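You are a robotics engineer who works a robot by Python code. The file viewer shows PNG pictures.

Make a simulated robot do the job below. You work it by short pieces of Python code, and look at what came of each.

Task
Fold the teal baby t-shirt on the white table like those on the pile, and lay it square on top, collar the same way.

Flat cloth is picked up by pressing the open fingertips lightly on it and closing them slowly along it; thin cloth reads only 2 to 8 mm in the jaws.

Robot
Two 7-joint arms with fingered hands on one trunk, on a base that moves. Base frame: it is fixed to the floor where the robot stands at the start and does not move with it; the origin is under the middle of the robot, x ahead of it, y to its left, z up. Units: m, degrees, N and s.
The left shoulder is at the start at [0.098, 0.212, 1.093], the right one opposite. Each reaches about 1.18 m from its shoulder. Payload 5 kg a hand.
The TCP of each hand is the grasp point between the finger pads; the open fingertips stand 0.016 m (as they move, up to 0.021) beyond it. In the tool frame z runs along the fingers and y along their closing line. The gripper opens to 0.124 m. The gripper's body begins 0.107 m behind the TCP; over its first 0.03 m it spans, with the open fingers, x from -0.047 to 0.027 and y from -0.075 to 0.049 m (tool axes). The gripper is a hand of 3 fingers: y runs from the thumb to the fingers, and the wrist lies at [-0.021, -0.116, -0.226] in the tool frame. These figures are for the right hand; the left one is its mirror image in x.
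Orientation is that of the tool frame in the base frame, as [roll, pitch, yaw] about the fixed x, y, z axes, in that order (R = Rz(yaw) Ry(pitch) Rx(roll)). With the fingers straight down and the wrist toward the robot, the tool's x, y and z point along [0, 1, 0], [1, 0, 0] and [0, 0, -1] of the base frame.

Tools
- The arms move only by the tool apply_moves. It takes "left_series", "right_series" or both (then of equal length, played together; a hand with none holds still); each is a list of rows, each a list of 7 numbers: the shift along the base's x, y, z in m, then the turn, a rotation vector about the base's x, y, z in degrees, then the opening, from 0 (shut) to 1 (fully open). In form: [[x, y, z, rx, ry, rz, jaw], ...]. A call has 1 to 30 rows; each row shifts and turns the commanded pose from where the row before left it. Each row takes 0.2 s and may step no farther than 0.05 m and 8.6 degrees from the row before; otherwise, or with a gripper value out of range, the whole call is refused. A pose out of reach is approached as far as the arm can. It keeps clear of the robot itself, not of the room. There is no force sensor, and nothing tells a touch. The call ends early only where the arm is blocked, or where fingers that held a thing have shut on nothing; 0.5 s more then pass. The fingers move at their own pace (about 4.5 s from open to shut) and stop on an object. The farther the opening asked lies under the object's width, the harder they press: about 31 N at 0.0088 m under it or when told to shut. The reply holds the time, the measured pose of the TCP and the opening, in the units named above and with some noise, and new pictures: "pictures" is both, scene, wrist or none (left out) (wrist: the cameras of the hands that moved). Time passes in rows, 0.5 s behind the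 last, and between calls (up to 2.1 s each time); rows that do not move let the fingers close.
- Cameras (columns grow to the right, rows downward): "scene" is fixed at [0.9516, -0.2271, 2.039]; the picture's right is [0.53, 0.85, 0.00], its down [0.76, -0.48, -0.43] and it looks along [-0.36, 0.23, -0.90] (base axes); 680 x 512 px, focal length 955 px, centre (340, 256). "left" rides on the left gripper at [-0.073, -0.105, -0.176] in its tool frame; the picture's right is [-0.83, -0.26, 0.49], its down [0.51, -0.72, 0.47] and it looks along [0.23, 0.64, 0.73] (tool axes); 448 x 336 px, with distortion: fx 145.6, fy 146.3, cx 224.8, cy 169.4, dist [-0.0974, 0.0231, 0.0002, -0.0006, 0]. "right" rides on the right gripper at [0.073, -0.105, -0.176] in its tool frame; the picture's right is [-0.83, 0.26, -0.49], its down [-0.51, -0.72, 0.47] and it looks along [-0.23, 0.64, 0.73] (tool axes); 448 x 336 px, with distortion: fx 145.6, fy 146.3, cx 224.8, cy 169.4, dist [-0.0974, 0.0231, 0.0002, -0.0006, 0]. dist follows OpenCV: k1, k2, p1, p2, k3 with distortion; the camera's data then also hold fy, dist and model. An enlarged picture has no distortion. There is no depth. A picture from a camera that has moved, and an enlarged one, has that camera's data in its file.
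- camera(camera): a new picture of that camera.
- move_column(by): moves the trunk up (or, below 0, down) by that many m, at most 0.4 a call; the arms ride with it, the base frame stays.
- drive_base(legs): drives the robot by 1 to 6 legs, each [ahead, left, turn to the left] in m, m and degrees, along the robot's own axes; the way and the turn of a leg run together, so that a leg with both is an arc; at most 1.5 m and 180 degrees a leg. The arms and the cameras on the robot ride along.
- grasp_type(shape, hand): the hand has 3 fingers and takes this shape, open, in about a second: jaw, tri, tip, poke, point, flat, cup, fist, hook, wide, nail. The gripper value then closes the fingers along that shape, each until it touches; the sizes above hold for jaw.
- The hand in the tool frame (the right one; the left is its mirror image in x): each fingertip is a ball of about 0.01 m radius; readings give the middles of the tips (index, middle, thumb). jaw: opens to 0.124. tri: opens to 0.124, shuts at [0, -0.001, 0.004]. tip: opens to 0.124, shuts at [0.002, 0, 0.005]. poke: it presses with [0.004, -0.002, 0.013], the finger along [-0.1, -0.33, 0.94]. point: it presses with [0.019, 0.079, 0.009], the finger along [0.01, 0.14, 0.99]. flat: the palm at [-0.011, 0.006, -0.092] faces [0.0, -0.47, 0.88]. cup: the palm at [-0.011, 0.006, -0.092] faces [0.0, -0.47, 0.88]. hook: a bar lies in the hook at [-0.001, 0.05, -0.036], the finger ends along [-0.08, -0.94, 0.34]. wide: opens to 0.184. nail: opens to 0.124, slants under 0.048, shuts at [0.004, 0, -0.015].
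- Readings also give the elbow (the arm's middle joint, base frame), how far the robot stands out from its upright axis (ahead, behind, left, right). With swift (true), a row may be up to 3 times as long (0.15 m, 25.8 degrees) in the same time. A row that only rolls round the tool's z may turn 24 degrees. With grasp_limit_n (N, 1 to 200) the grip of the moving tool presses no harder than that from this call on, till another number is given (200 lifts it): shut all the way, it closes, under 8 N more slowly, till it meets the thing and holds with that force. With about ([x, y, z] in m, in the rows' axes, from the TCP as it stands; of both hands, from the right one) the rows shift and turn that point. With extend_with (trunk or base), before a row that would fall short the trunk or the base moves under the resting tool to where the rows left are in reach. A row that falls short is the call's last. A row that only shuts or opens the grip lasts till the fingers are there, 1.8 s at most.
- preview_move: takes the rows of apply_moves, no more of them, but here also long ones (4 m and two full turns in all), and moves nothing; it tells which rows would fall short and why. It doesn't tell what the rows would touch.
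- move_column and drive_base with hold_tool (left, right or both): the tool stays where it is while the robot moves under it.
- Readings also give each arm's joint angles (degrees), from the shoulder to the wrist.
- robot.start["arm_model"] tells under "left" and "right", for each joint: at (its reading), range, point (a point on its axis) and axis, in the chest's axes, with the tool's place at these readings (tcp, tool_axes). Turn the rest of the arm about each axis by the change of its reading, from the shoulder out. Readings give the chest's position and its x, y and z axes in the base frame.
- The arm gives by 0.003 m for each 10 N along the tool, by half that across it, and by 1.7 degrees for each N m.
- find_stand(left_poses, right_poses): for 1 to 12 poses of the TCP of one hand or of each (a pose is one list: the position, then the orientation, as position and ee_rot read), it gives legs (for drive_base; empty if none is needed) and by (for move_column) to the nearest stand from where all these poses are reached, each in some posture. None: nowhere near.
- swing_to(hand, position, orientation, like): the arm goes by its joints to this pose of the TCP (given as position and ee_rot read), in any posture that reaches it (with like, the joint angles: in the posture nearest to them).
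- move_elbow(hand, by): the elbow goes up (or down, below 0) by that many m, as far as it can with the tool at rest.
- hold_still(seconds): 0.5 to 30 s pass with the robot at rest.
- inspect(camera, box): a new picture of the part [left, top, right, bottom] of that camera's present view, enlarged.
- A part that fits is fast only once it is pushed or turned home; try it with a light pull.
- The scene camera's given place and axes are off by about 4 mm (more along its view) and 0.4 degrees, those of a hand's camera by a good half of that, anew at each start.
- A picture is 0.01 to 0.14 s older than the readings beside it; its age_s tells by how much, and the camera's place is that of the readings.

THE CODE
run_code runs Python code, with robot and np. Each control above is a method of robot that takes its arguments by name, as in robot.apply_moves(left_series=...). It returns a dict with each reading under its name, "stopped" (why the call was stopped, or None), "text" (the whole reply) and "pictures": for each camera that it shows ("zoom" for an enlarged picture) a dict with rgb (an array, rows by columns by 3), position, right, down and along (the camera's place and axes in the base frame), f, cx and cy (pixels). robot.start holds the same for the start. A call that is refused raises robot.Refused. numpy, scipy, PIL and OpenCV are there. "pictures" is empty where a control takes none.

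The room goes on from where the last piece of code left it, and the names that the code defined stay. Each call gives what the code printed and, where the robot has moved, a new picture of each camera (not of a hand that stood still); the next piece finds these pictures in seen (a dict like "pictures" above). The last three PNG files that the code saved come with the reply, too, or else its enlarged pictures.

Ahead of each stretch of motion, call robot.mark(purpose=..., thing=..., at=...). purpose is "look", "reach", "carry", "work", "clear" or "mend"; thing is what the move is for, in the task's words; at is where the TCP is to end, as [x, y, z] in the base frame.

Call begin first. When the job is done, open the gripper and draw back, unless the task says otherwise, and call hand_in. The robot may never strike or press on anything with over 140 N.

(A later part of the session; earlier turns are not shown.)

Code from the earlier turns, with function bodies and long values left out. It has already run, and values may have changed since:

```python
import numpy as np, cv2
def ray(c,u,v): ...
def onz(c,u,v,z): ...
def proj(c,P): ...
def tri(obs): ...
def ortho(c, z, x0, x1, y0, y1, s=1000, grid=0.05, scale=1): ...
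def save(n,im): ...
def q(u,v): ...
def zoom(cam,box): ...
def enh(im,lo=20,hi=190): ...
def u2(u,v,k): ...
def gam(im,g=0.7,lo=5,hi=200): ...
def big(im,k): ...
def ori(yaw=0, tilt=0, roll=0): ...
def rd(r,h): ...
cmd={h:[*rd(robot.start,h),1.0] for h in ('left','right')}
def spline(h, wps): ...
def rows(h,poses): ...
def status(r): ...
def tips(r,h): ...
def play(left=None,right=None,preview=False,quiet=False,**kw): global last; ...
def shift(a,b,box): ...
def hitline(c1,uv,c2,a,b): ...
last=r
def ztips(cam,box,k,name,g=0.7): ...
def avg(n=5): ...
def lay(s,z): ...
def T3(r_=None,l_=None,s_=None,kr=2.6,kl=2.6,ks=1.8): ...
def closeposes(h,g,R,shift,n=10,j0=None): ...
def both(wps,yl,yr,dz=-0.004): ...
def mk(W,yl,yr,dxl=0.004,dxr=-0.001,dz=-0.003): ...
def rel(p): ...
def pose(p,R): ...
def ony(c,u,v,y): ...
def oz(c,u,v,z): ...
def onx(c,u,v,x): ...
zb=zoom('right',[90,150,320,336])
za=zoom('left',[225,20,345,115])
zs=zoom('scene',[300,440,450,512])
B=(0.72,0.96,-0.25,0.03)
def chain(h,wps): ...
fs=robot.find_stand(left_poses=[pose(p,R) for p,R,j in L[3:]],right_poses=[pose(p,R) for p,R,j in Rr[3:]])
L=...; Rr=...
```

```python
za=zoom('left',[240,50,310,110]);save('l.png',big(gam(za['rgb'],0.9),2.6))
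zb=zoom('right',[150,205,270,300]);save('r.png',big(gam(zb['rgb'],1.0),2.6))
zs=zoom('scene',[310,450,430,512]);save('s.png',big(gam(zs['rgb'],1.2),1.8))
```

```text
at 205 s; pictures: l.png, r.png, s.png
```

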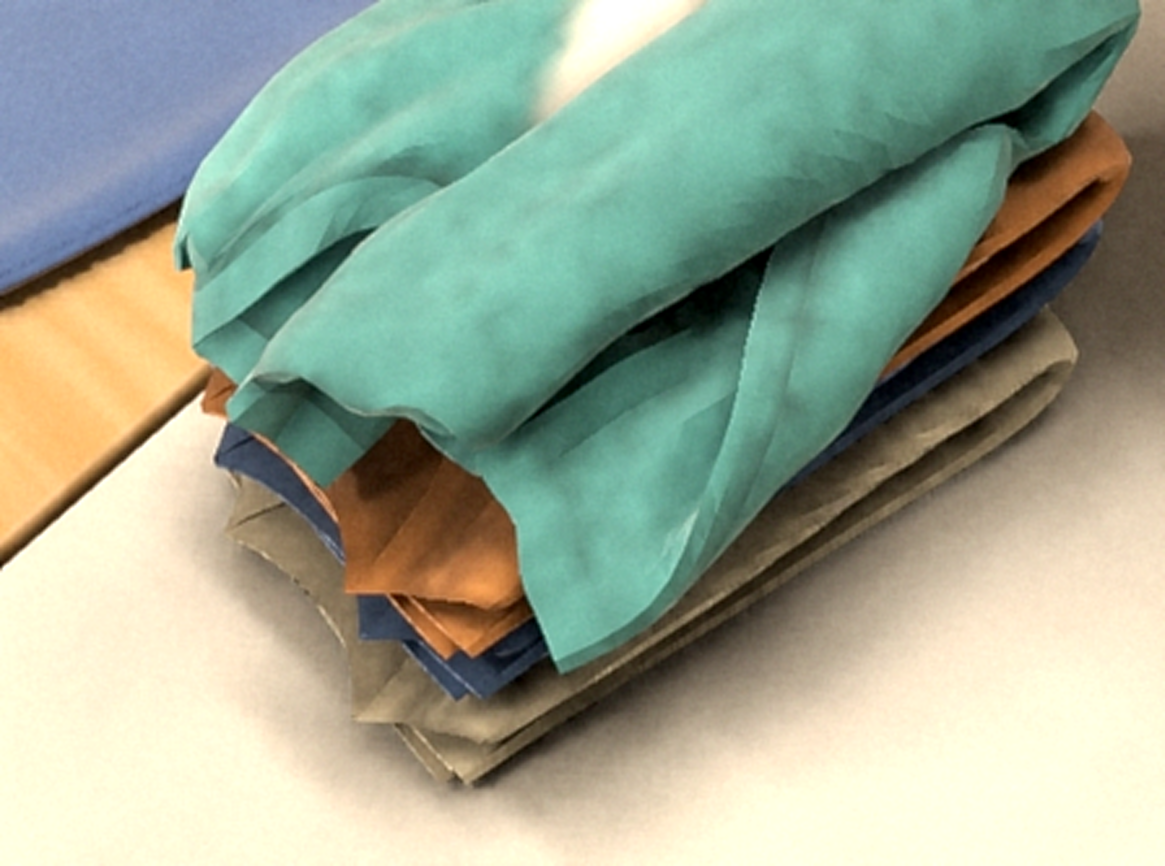

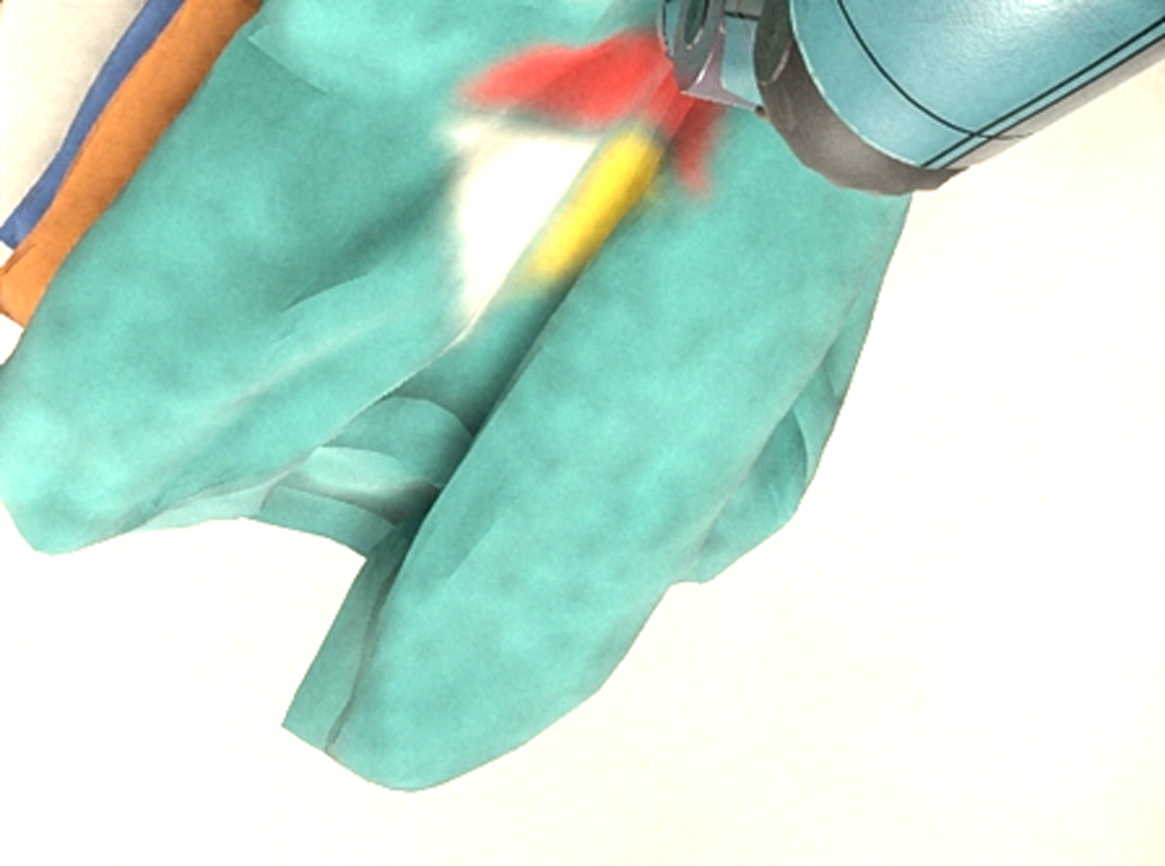

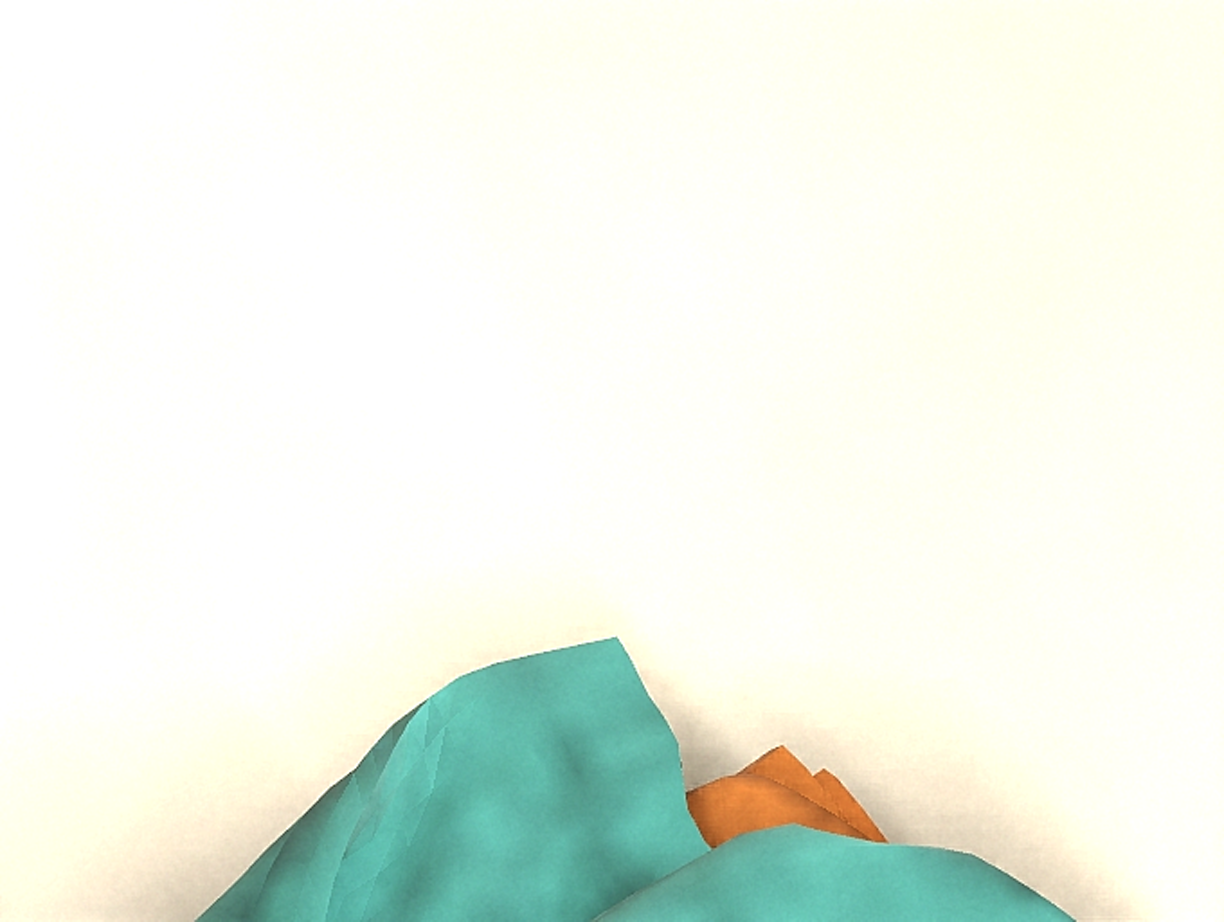

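```python
print('collar tip',T3((284,724),(228,415)))
print('band root',T3((330,750),(255,378)))
print('sh top',T3((410,790),(305,378)))
print('sh a',T3((523,745),(400,412),(972,853)),T3((523,745),(400,412)))
print('sh corner',T3((598,690),(490,447),(795,824)),T3((598,690),(490,447)))
# side silhouette of the roll: scene rays give x at chosen heights, left-cam rays give the underside
for uv in [(795,824),(710,850),(600,915)]:
    print('scene',[onz(zs,*u2(*uv,1.8),z).round(3) for z in (0.85,0.865,0.88)])
for uv in [(490,447),(560,385),(640,320),(770,250)]:
    print('left under',[onx(za,*u2(*uv,2.6),x) for x in (0.785,0.795,0.805)])
for uv in [(320,290),(400,215),(500,150)]:
    print('left crest',[onx(za,*u2(*uv,2.6),x) for x in (0.815,0.825,0.835)])
for uv in [(380,600),(440,490),(500,400)]:
    print('right inner',[onz(zb,*u2(*uv,2.6),z).round(3) for z in (0.865,0.875,0.885)])
```

```text
collar tip (array([ 0.841 , -0.0273,  0.8668]), [0.0011, 0.0011])
band root (array([ 0.8344, -0.0336,  0.8757]), [0.0013, 0.0013])
sh top (array([ 0.8196, -0.0382,  0.8816]), [0.0, 0.0])
sh a (array([ 0.8018, -0.0456,  0.8763]), [0.0012, 0.0041, 0.0051]) (array([ 0.8015, -0.0487,  0.8765]), [0.0013, 0.0013])
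sh corner (array([ 0.788 , -0.0573,  0.8688]), [0.0028, 0.0045, 0.0019]) (array([ 0.7881, -0.0585,  0.8688]), [0.0036, 0.0036])
scene [array([ 0.786, -0.053,  0.85 ]), array([ 0.788, -0.055,  0.865]), array([ 0.79 , -0.057,  0.88 ])]
scene [array([ 0.783, -0.063,  0.85 ]), array([ 0.785, -0.065,  0.865]), array([ 0.787, -0.067,  0.88 ])]
scene [array([ 0.782, -0.078,  0.85 ]), array([ 0.784, -0.08 ,  0.865]), array([ 0.786, -0.082,  0.88 ])]
left under [array([ 0.785, -0.061,  0.869]), array([ 0.795, -0.065,  0.859]), array([ 0.805, -0.07 ,  0.849])]
left under [array([ 0.785, -0.077,  0.871]), array([ 0.795, -0.082,  0.861]), array([ 0.805, -0.087,  0.851])]
left under [array([ 0.785, -0.095,  0.873]), array([ 0.795, -0.101,  0.863]), array([ 0.805, -0.106,  0.853])]
left under [array([ 0.785, -0.124,  0.868]), array([ 0.795, -0.13 ,  0.858]), array([ 0.805, -0.136,  0.848])]
left crest [array([ 0.815, -0.044,  0.901]), array([ 0.825, -0.047,  0.893]), array([ 0.835, -0.051,  0.885])]
left crest [array([ 0.815, -0.063,  0.904]), array([ 0.825, -0.067,  0.896]), array([ 0.835, -0.071,  0.887])]
left crest [array([ 0.815, -0.085,  0.902]), array([ 0.825, -0.089,  0.893]), array([ 0.835, -0.094,  0.885])]
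right inner [array([ 0.836, -0.055,  0.865]), array([ 0.84 , -0.063,  0.875]), array([ 0.843, -0.072,  0.885])]
right inner [array([ 0.836, -0.078,  0.865]), array([ 0.84 , -0.085,  0.875]), array([ 0.844, -0.093,  0.885])]
right inner [array([ 0.835, -0.098,  0.865]), array([ 0.839, -0.104,  0.875]), array([ 0.843, -0.111,  0.885])]
at 205 s; pictures: none, as the robot has not moved
```

```python
Rs_=ori(0,3);gs=np.array([0.816,-0.075,0.868])
L=spline('left',[(6,(0.66,0.04,0.98),ori(0,-6),0.44),(7,gs+[-0.004,0.004,0.065],Rs_,0.46),(3,gs+[0,0,0.03],Rs_,0.46)])
r=play(left=L,preview=True)
assert 'every row' in r['text']
robot.mark(purpose='mend',thing='teal baby t-shirt: take its near shoulder to open it out again',at=gs.tolist())
r=play(left=L)
def ztips2(cam,box,k,name,h,z,g=0.9):
    c=zoom(cam,box);im=big(gam(c['rgb'],g),k)
    for t in tips(last,h):
        for P,col in ((t,(255,0,0)),([t[0],t[1],z],(0,0,255))):
            p=proj(c,P)[0]*k
            if abs(p).max()<5000: cv2.circle(im,tuple(p.astype(int)),4,col,-1)
    save(name,im);return c
za=ztips2('left',[170,120,340,260],2.6,'l.png','left',0.864)
zb=ztips2('right',[120,190,310,336],2.6,'r.png','left',0.864)
```

```text
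left rows 16 max step 0.035 1.8
every row is in reach
left fingertips at the last pose, as now bent (base frame): [[0.851, -0.083, 0.894], [0.852, -0.059, 0.894], [0.784, -0.075, 0.892]]
t 208.2 stopped None
left [ 0.8177 -0.0748  0.8976] err mm [ 1.7  0.2 -0.4] deg 0.3 grip 0.056 elbow [0.4569, 0.3241, 1.1372] q [79.3, 17.7, -78.5, 82.6, 28.1, -72.1, 68.8]
right [ 0.8429 -0.1903  0.8712] err mm [ 1.9 -0.3 -0.8] deg 0.2 grip 0.0084 elbow [0.4121, -0.42, 1.1242] q [73.4, 29.4, -56.2, 64.9, 61.5, -89.9, 118.1]
at 208 s; pictures: scene, left, l.png, r.png
```

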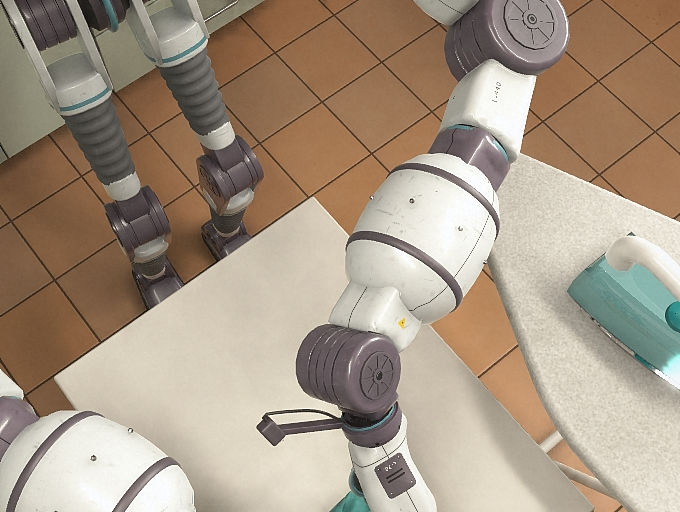

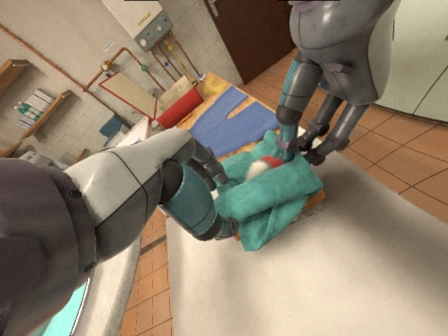

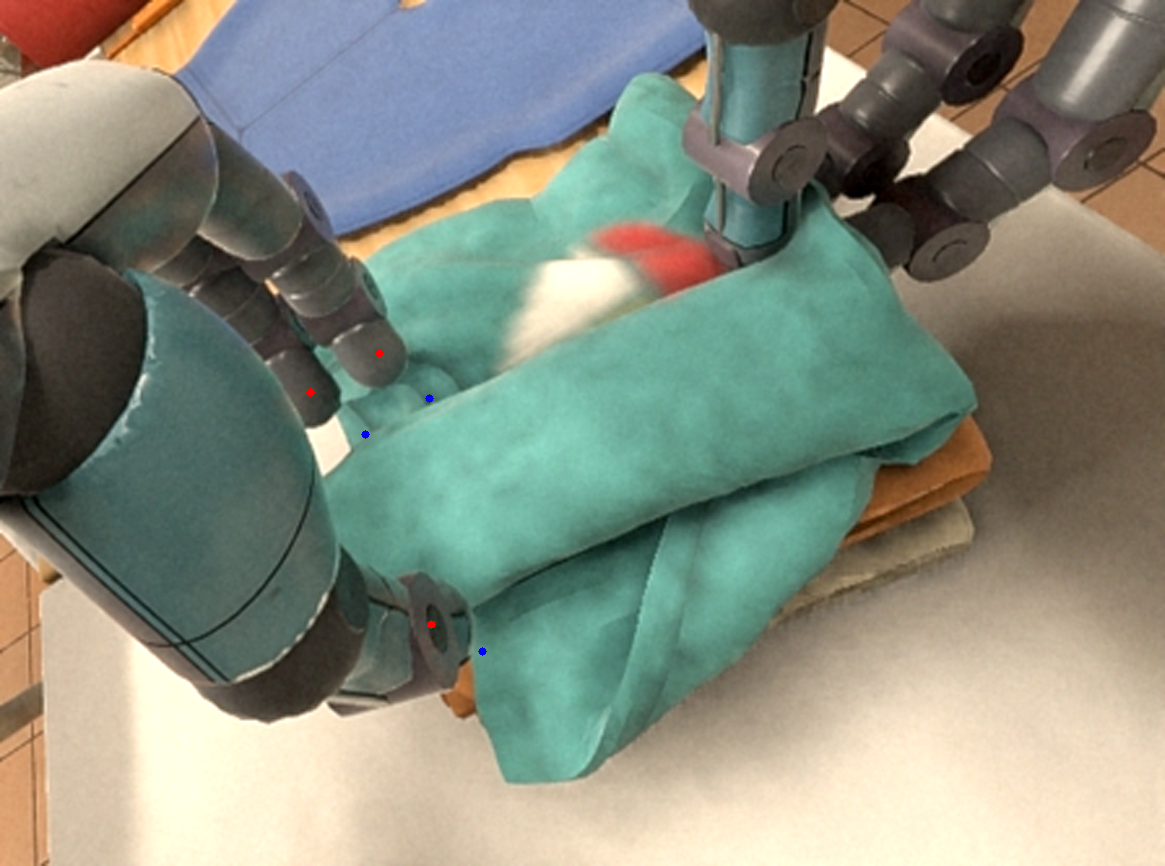

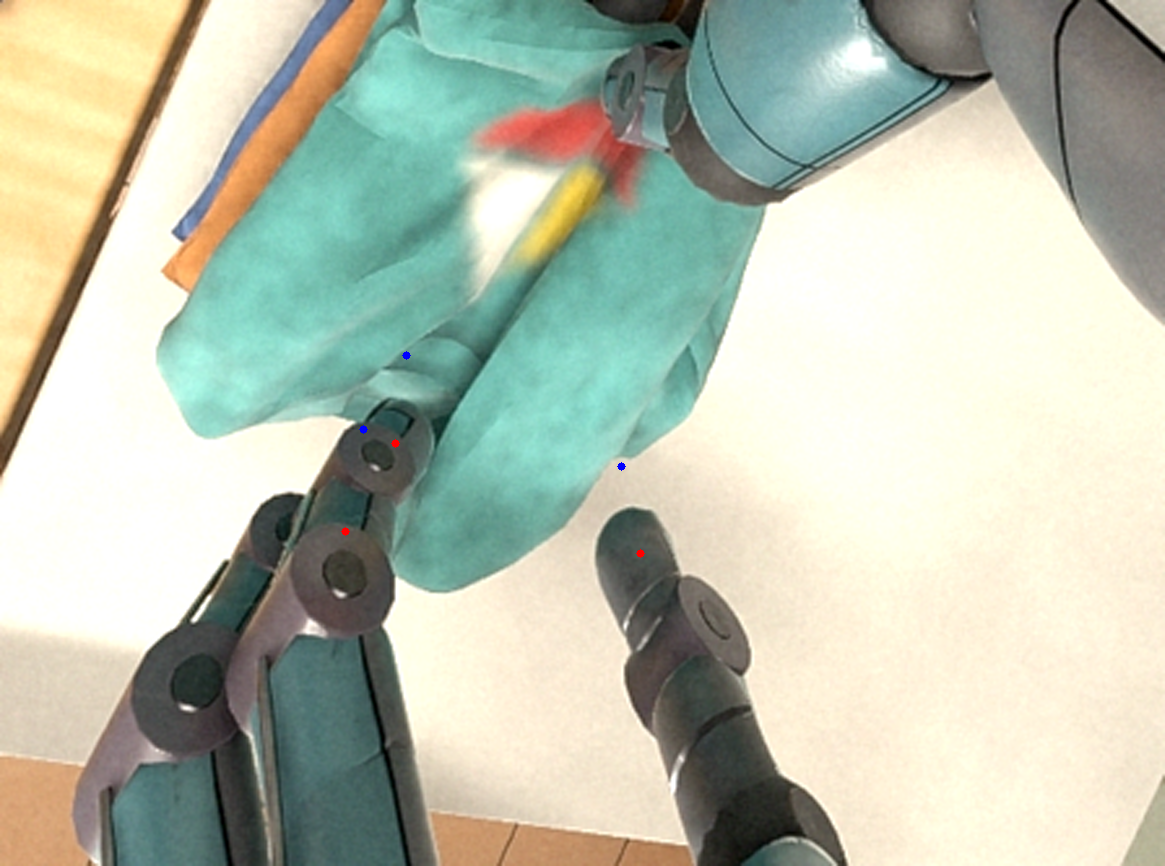

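```python
gs=np.array([0.814,-0.077,0.867])
L=spline('left',[(4,gs,Rs_,0.46)])
L+=[(gs+[0,0,0.002*min(1,(i+1)/10)],Rs_,max(0,0.46*(1-(i+1)/11))) for i in range(14)]
r=play(left=L,grasp_limit_n=10)
za=zoom('left',[170,120,340,260]);save('l.png',big(gam(za['rgb'],0.9),2.6))
zb=zoom('right',[120,190,310,336]);save('r.png',big(gam(zb['rgb'],0.9),2.6))
```

```text
t 212.8 stopped None
left [ 0.8156 -0.0766  0.8679] err mm [ 1.6  0.4 -1.1] deg 0.3 grip 0.0086 elbow [0.4511, 0.3189, 1.121] q [77.4, 17.1, -78.9, 80.9, 26.1, -70.2, 69.2]
right [ 0.8428 -0.1903  0.8709] err mm [ 1.8 -0.3 -1.1] deg 0.2 grip 0.0084 elbow [0.412, -0.4198, 1.1231] q [73.4, 29.4, -56.2, 64.9, 61.5, -89.9, 118.1]
at 214 s; pictures: scene, left, l.png, r.png
```

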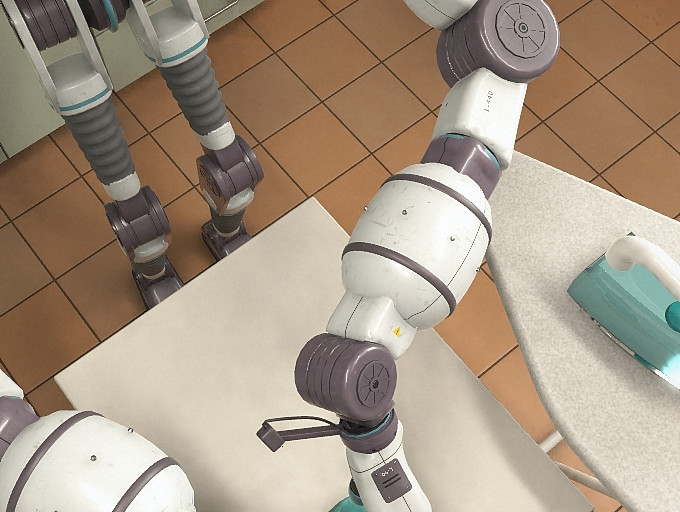

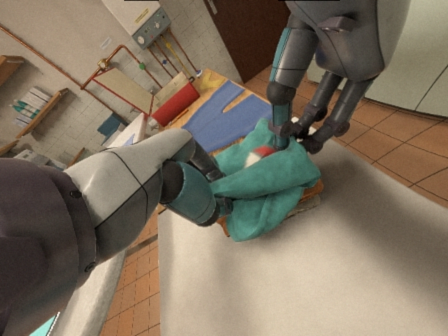

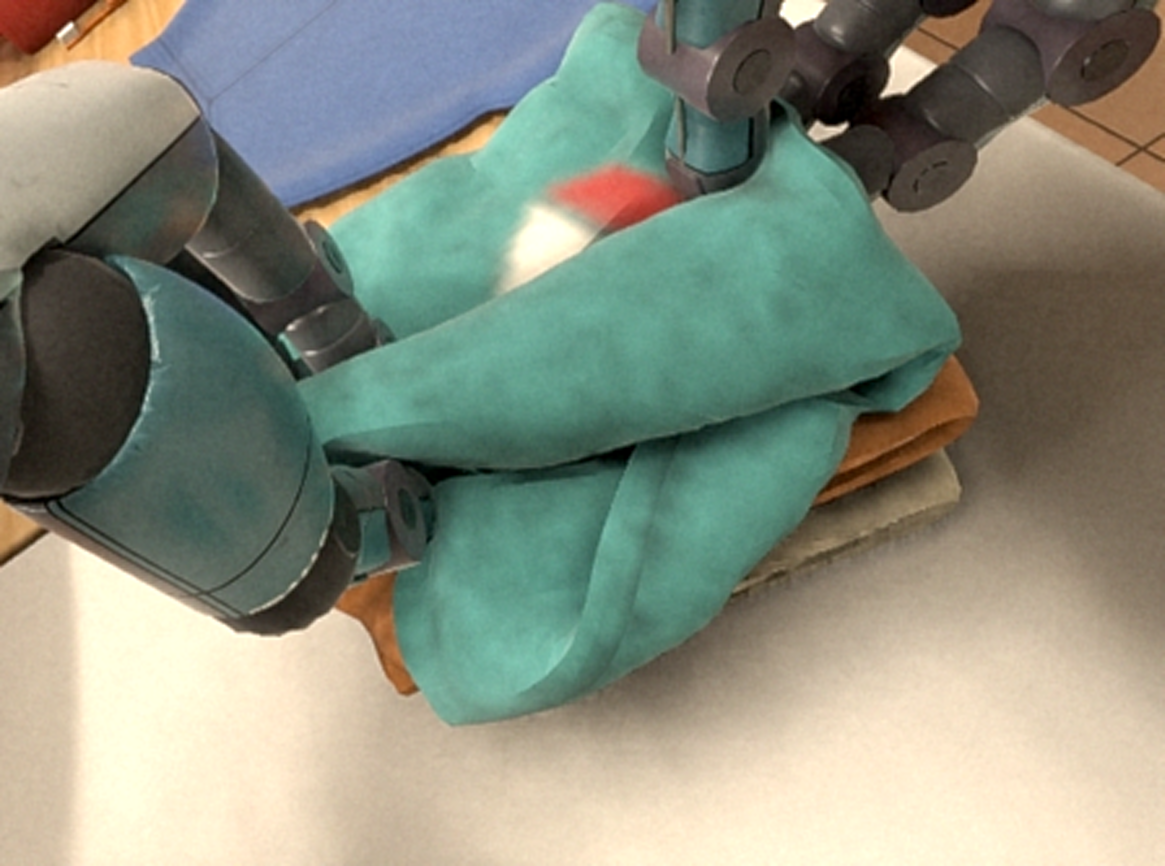

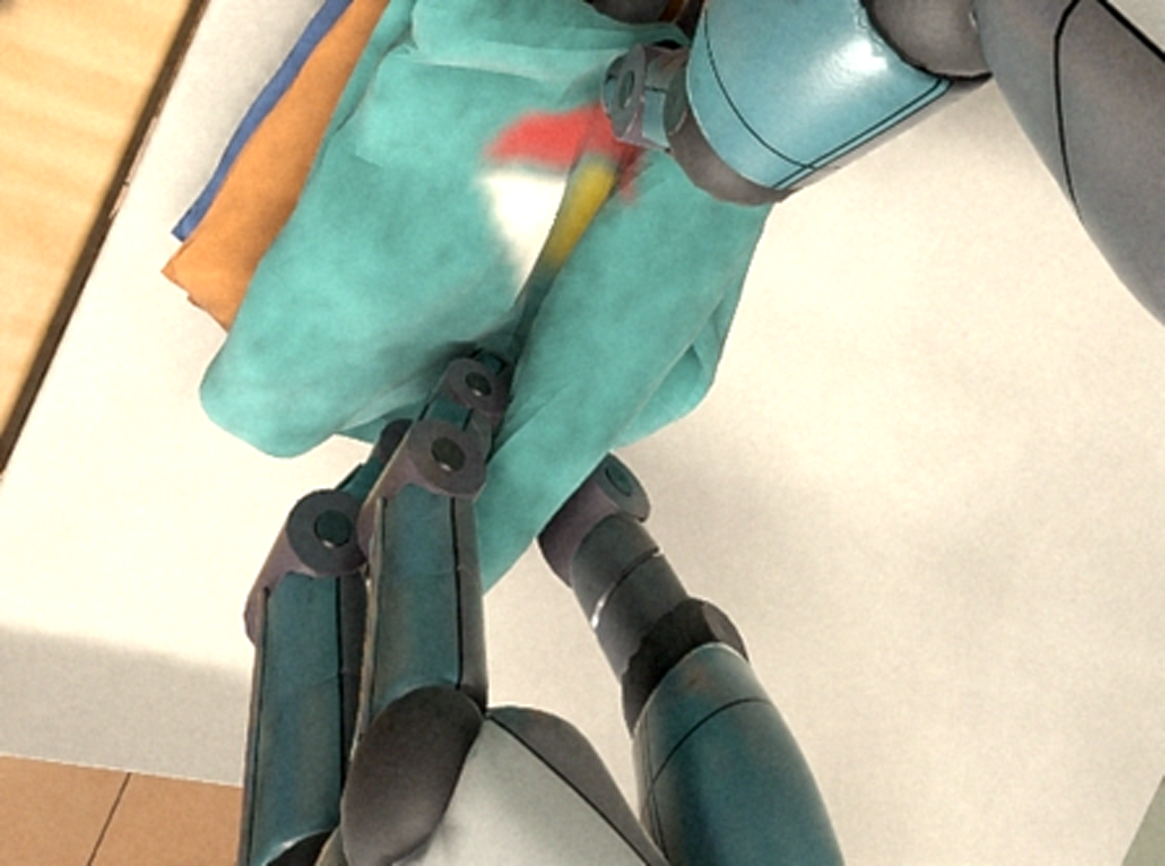

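```python
def duo(W,off=(-0.029,0.118,0.0)):
    Rr=spline('right',[(n,p,ori(y,t),0) for n,p,y,t in W])
    L=spline('left',[(n,np.array(p)+off,Rs_,0) for n,p,y,t in W])
    return L,Rr
W=[(4,(0.841,-0.165,0.925),-91,-38),(4,(0.838,-0.11,0.985),-91,-33),(4,(0.81,-0.085,1.035),-90,-30),(6,(0.69,-0.13,1.03),-85,-30),(6,(0.60,-0.235,0.975),-80,-30),(4,(0.585,-0.20,0.91),-82,-30),(4,(0.58,-0.14,0.85),-85,-30),(4,(0.58,-0.085,0.818),-88,-30)]
L,Rr=duo(W)
r=play(left=L,right=Rr,preview=True)
```

```text
left rows 36 max step 0.031 0.0
right rows 36 max step 0.031 1.4
every row is in reach
left fingertips at the last pose, as now bent (base frame): [[0.566, 0.025, 0.813], [0.564, 0.049, 0.815], [0.544, 0.032, 0.815]]
right fingertips at the last pose, as now bent (base frame): [[0.59, -0.093, 0.808], [0.566, -0.094, 0.809], [0.579, -0.077, 0.82]]
at 214 s; pictures: scene
```

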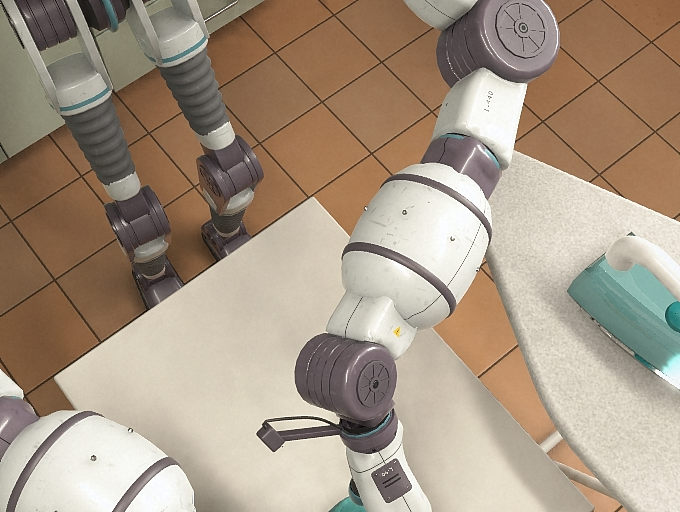

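```python
robot.mark(purpose='mend',thing='teal baby t-shirt: back to the table, opened to a strip',at=[0.58,-0.085,0.818])
r=play(left=L[:16],right=Rr[:16])
za=zoom('left',[170,120,400,300]);save('l.png',big(gam(za['rgb'],0.9),2.6))
zb=zoom('right',[90,130,340,336]);save('r.png',big(gam(zb['rgb'],0.9),2.6))
```

```text
t 218.4 stopped None
left [0.7045 0.009  1.032 ] err mm [ 1.6  0.  -0.7] deg 0.1 grip 0.0084 elbow [0.4279, 0.4429, 1.1848] q [83.1, 32.9, -73.7, 111.8, 35.2, -88.0, 72.0]
right [ 0.7332 -0.1097  1.0315] err mm [ 1.3 -0.7 -1.2] deg 0.3 grip 0.0084 elbow [0.4328, -0.462, 1.2349] q [89.8, 35.6, -73.5, 93.4, 72.9, -103.3, 141.0]
at 219 s; pictures: scene, right, left, l.png, r.png
```

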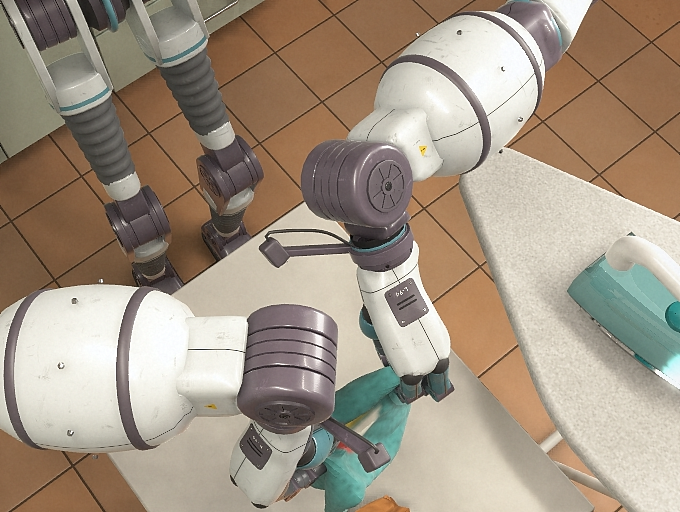

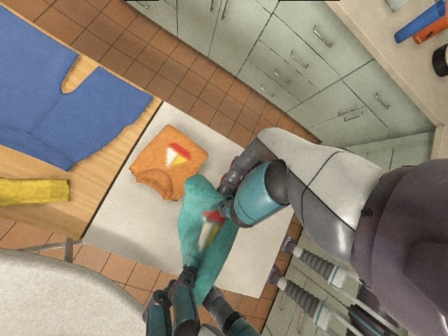

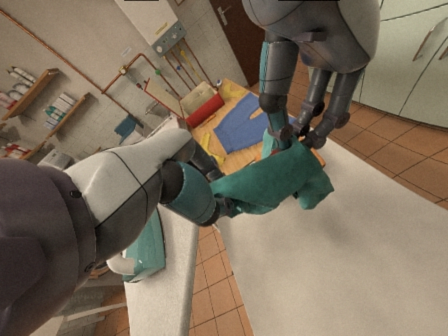

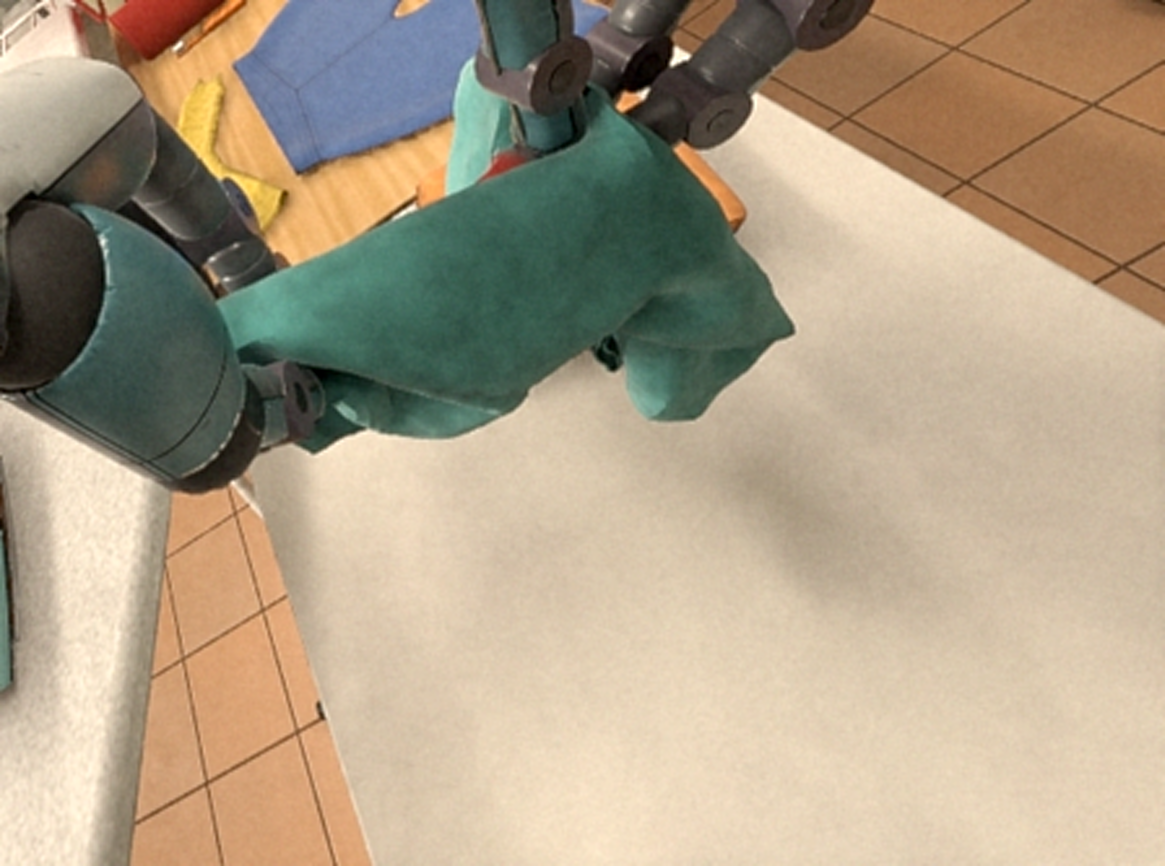

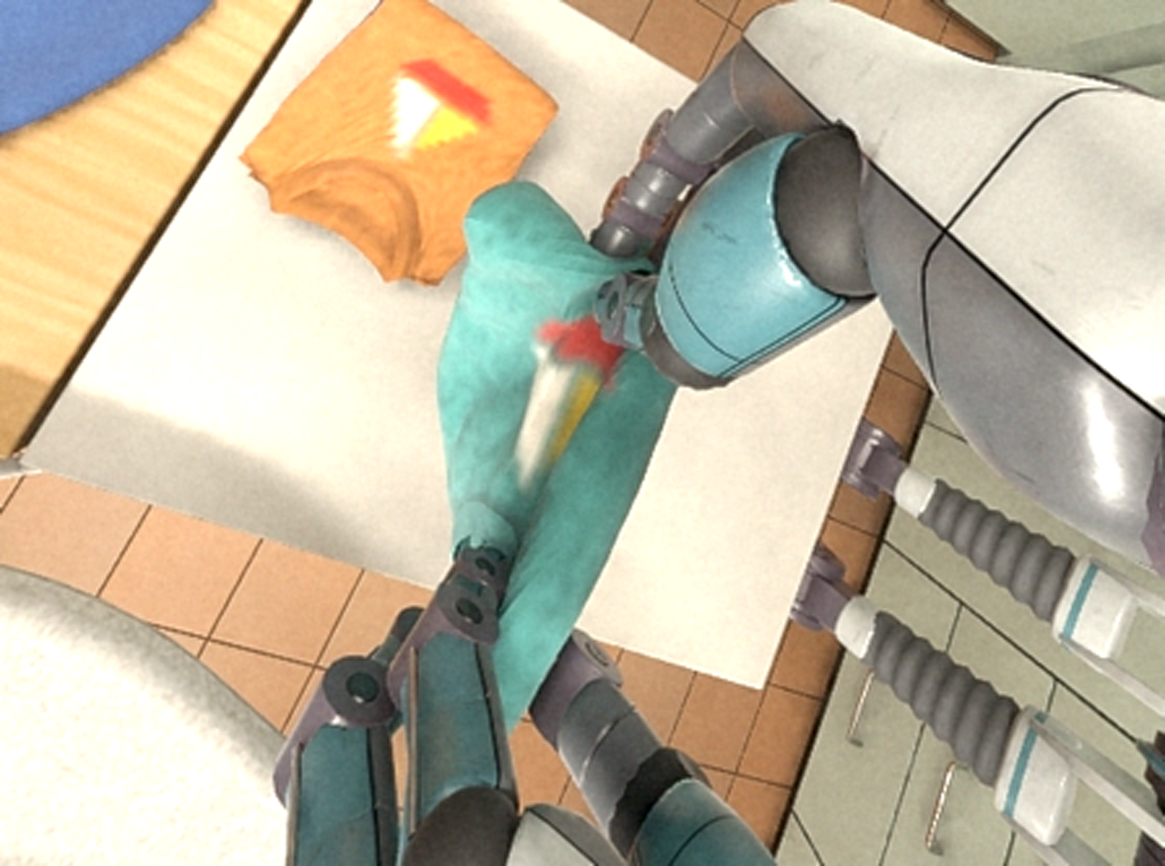

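```python
W=[(3,(0.675,-0.17,1.015),-84,-30),(4,(0.63,-0.235,0.97),-80,-30),(4,(0.61,-0.20,0.91),-82,-30),(4,(0.585,-0.14,0.852),-85,-30),(5,(0.56,-0.075,0.82),-88,-30)]
L,Rr=duo(W)
r=play(left=L,right=Rr,preview=True)
assert 'every row' in r['text']
r=play(left=L,right=Rr)
za=zoom('left',[170,60,448,300]);save('l.png',big(gam(za['rgb'],0.9),2.6))
zb=zoom('right',[60,80,360,336]);save('r.png',big(gam(zb['rgb'],0.9),2.6))
zs=zoom('scene',[60,220,430,500]);save('s.png',big(gam(zs['rgb'],0.9),1.8))
```

```text
left rows 20 max step 0.033 0.0
right rows 20 max step 0.033 1.1
every row is in reach
left fingertips at the last pose, as now bent (base frame): [[0.546, 0.035, 0.815], [0.544, 0.059, 0.817], [0.524, 0.043, 0.817]]
right fingertips at the last pose, as now bent (base frame): [[0.57, -0.082, 0.81], [0.546, -0.084, 0.811], [0.559, -0.067, 0.822]]
t 224.5 stopped None
left [0.533  0.0434 0.8197] err mm [ 2.   0.4 -0.3] deg 0.3 grip 0.0084 elbow [0.336, 0.499, 1.0969] q [67.0, 41.1, -90.2, 123.9, 11.2, -82.7, 89.0]
right [ 0.5613 -0.0756  0.8189] err mm [ 1.3 -0.6 -1.1] deg 0.3 grip 0.0084 elbow [0.36, -0.4901, 1.1179] q [70.8, 39.7, -81.1, 110.6, 57.6, -92.9, 157.5]
at 225 s; pictures: scene, right, left, l.png, r.png, s.png
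```

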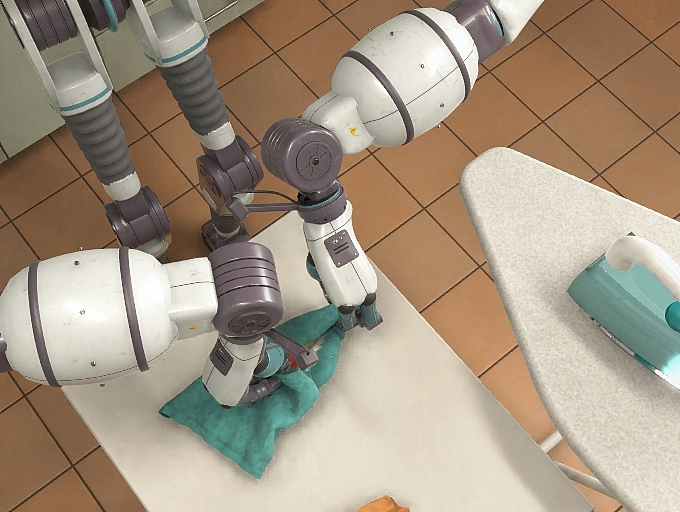

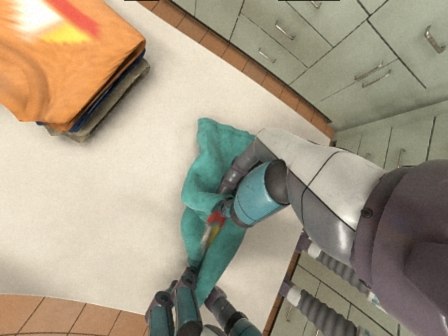

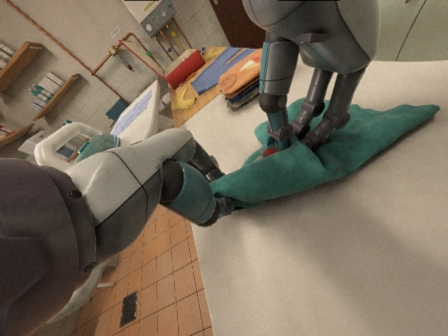

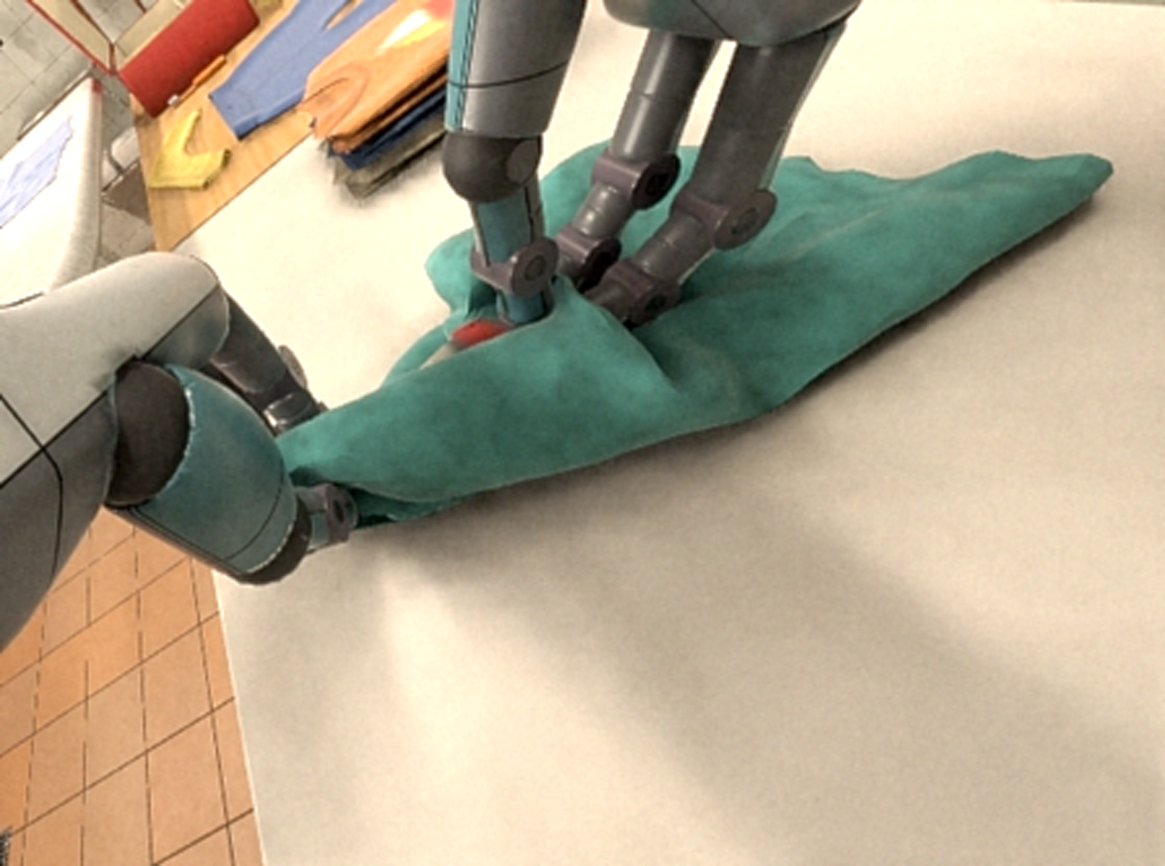

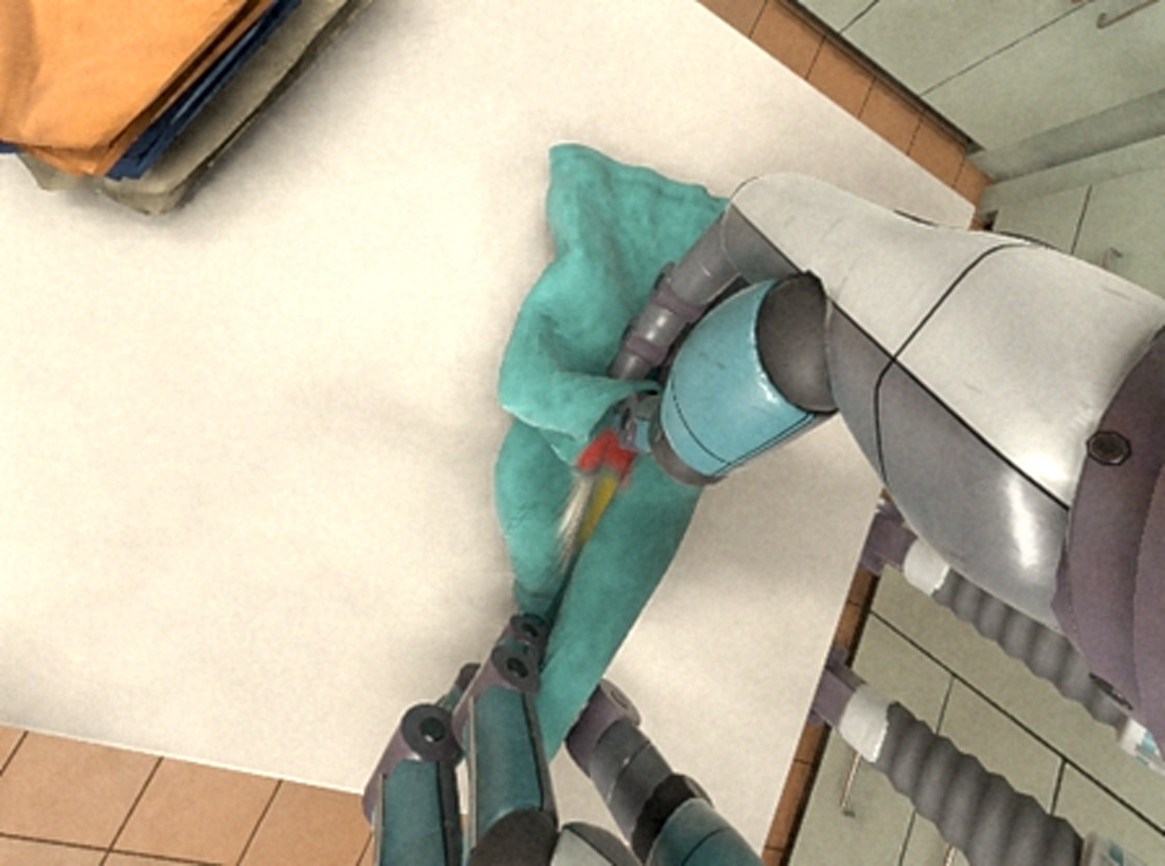

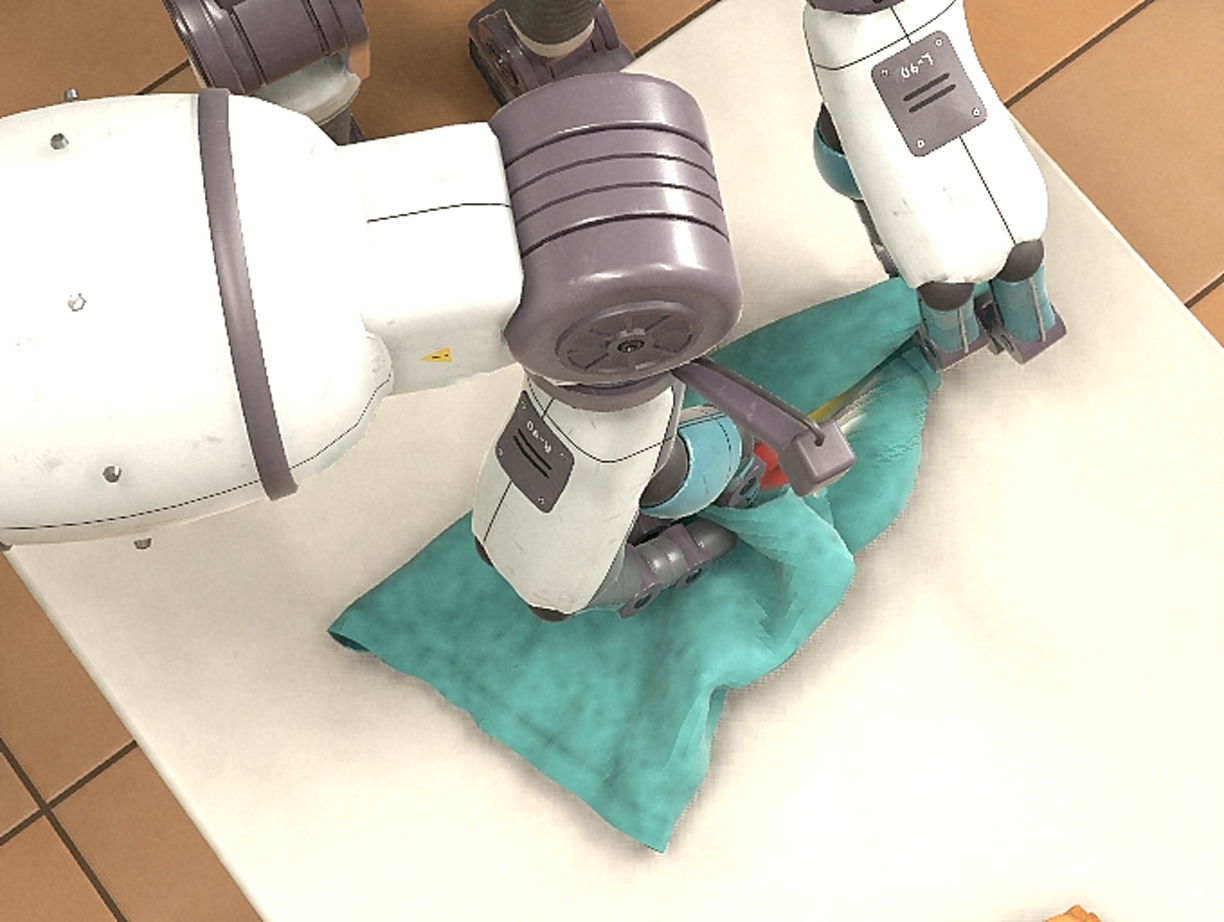

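```python
p=cmd['right'][0].copy();Rt=cmd['right'][1]
robot.mark(purpose='mend',thing='teal baby t-shirt: near fold line at the hem',at=[0.52,-0.20,0.87])
Rr=spline('right',[(4,p+[0,-0.002,0.005],Rt,0.22),(3,p+[0,-0.025,0.045],ori(-84,-28),0.3),(6,(0.545,-0.18,0.895),ori(-45,-16),0.34),(7,(0.52,-0.205,0.885),ori(0,0),0.34)])
r=play(right=Rr)
za=zoom('left',[170,60,448,300]);save('l.png',big(gam(za['rgb'],0.9),2.6))
zb=zoom('right',[0,60,300,290]);save('r.png',big(gam(zb['rgb'],0.9),2.6))
zs=zoom('scene',[100,260,400,490]);save('s.png',big(gam(zs['rgb'],0.9),1.8))
```

```text
t 229.5 stopped None
left [0.5327 0.0437 0.8194] err mm [ 1.7  0.7 -0.6] deg 0.3 grip 0.0084 elbow [0.3361, 0.499, 1.096] q [67.0, 41.1, -90.2, 124.0, 11.1, -82.8, 89.0]
right [ 0.5216 -0.2054  0.8836] err mm [ 1.6 -0.4 -1.4] deg 0.1 grip 0.04 elbow [0.257, -0.6251, 1.232] q [81.6, 63.8, -98.4, 133.0, 22.7, -69.3, 85.6]
at 230 s; pictures: scene, right, l.png, r.png, s.png
```

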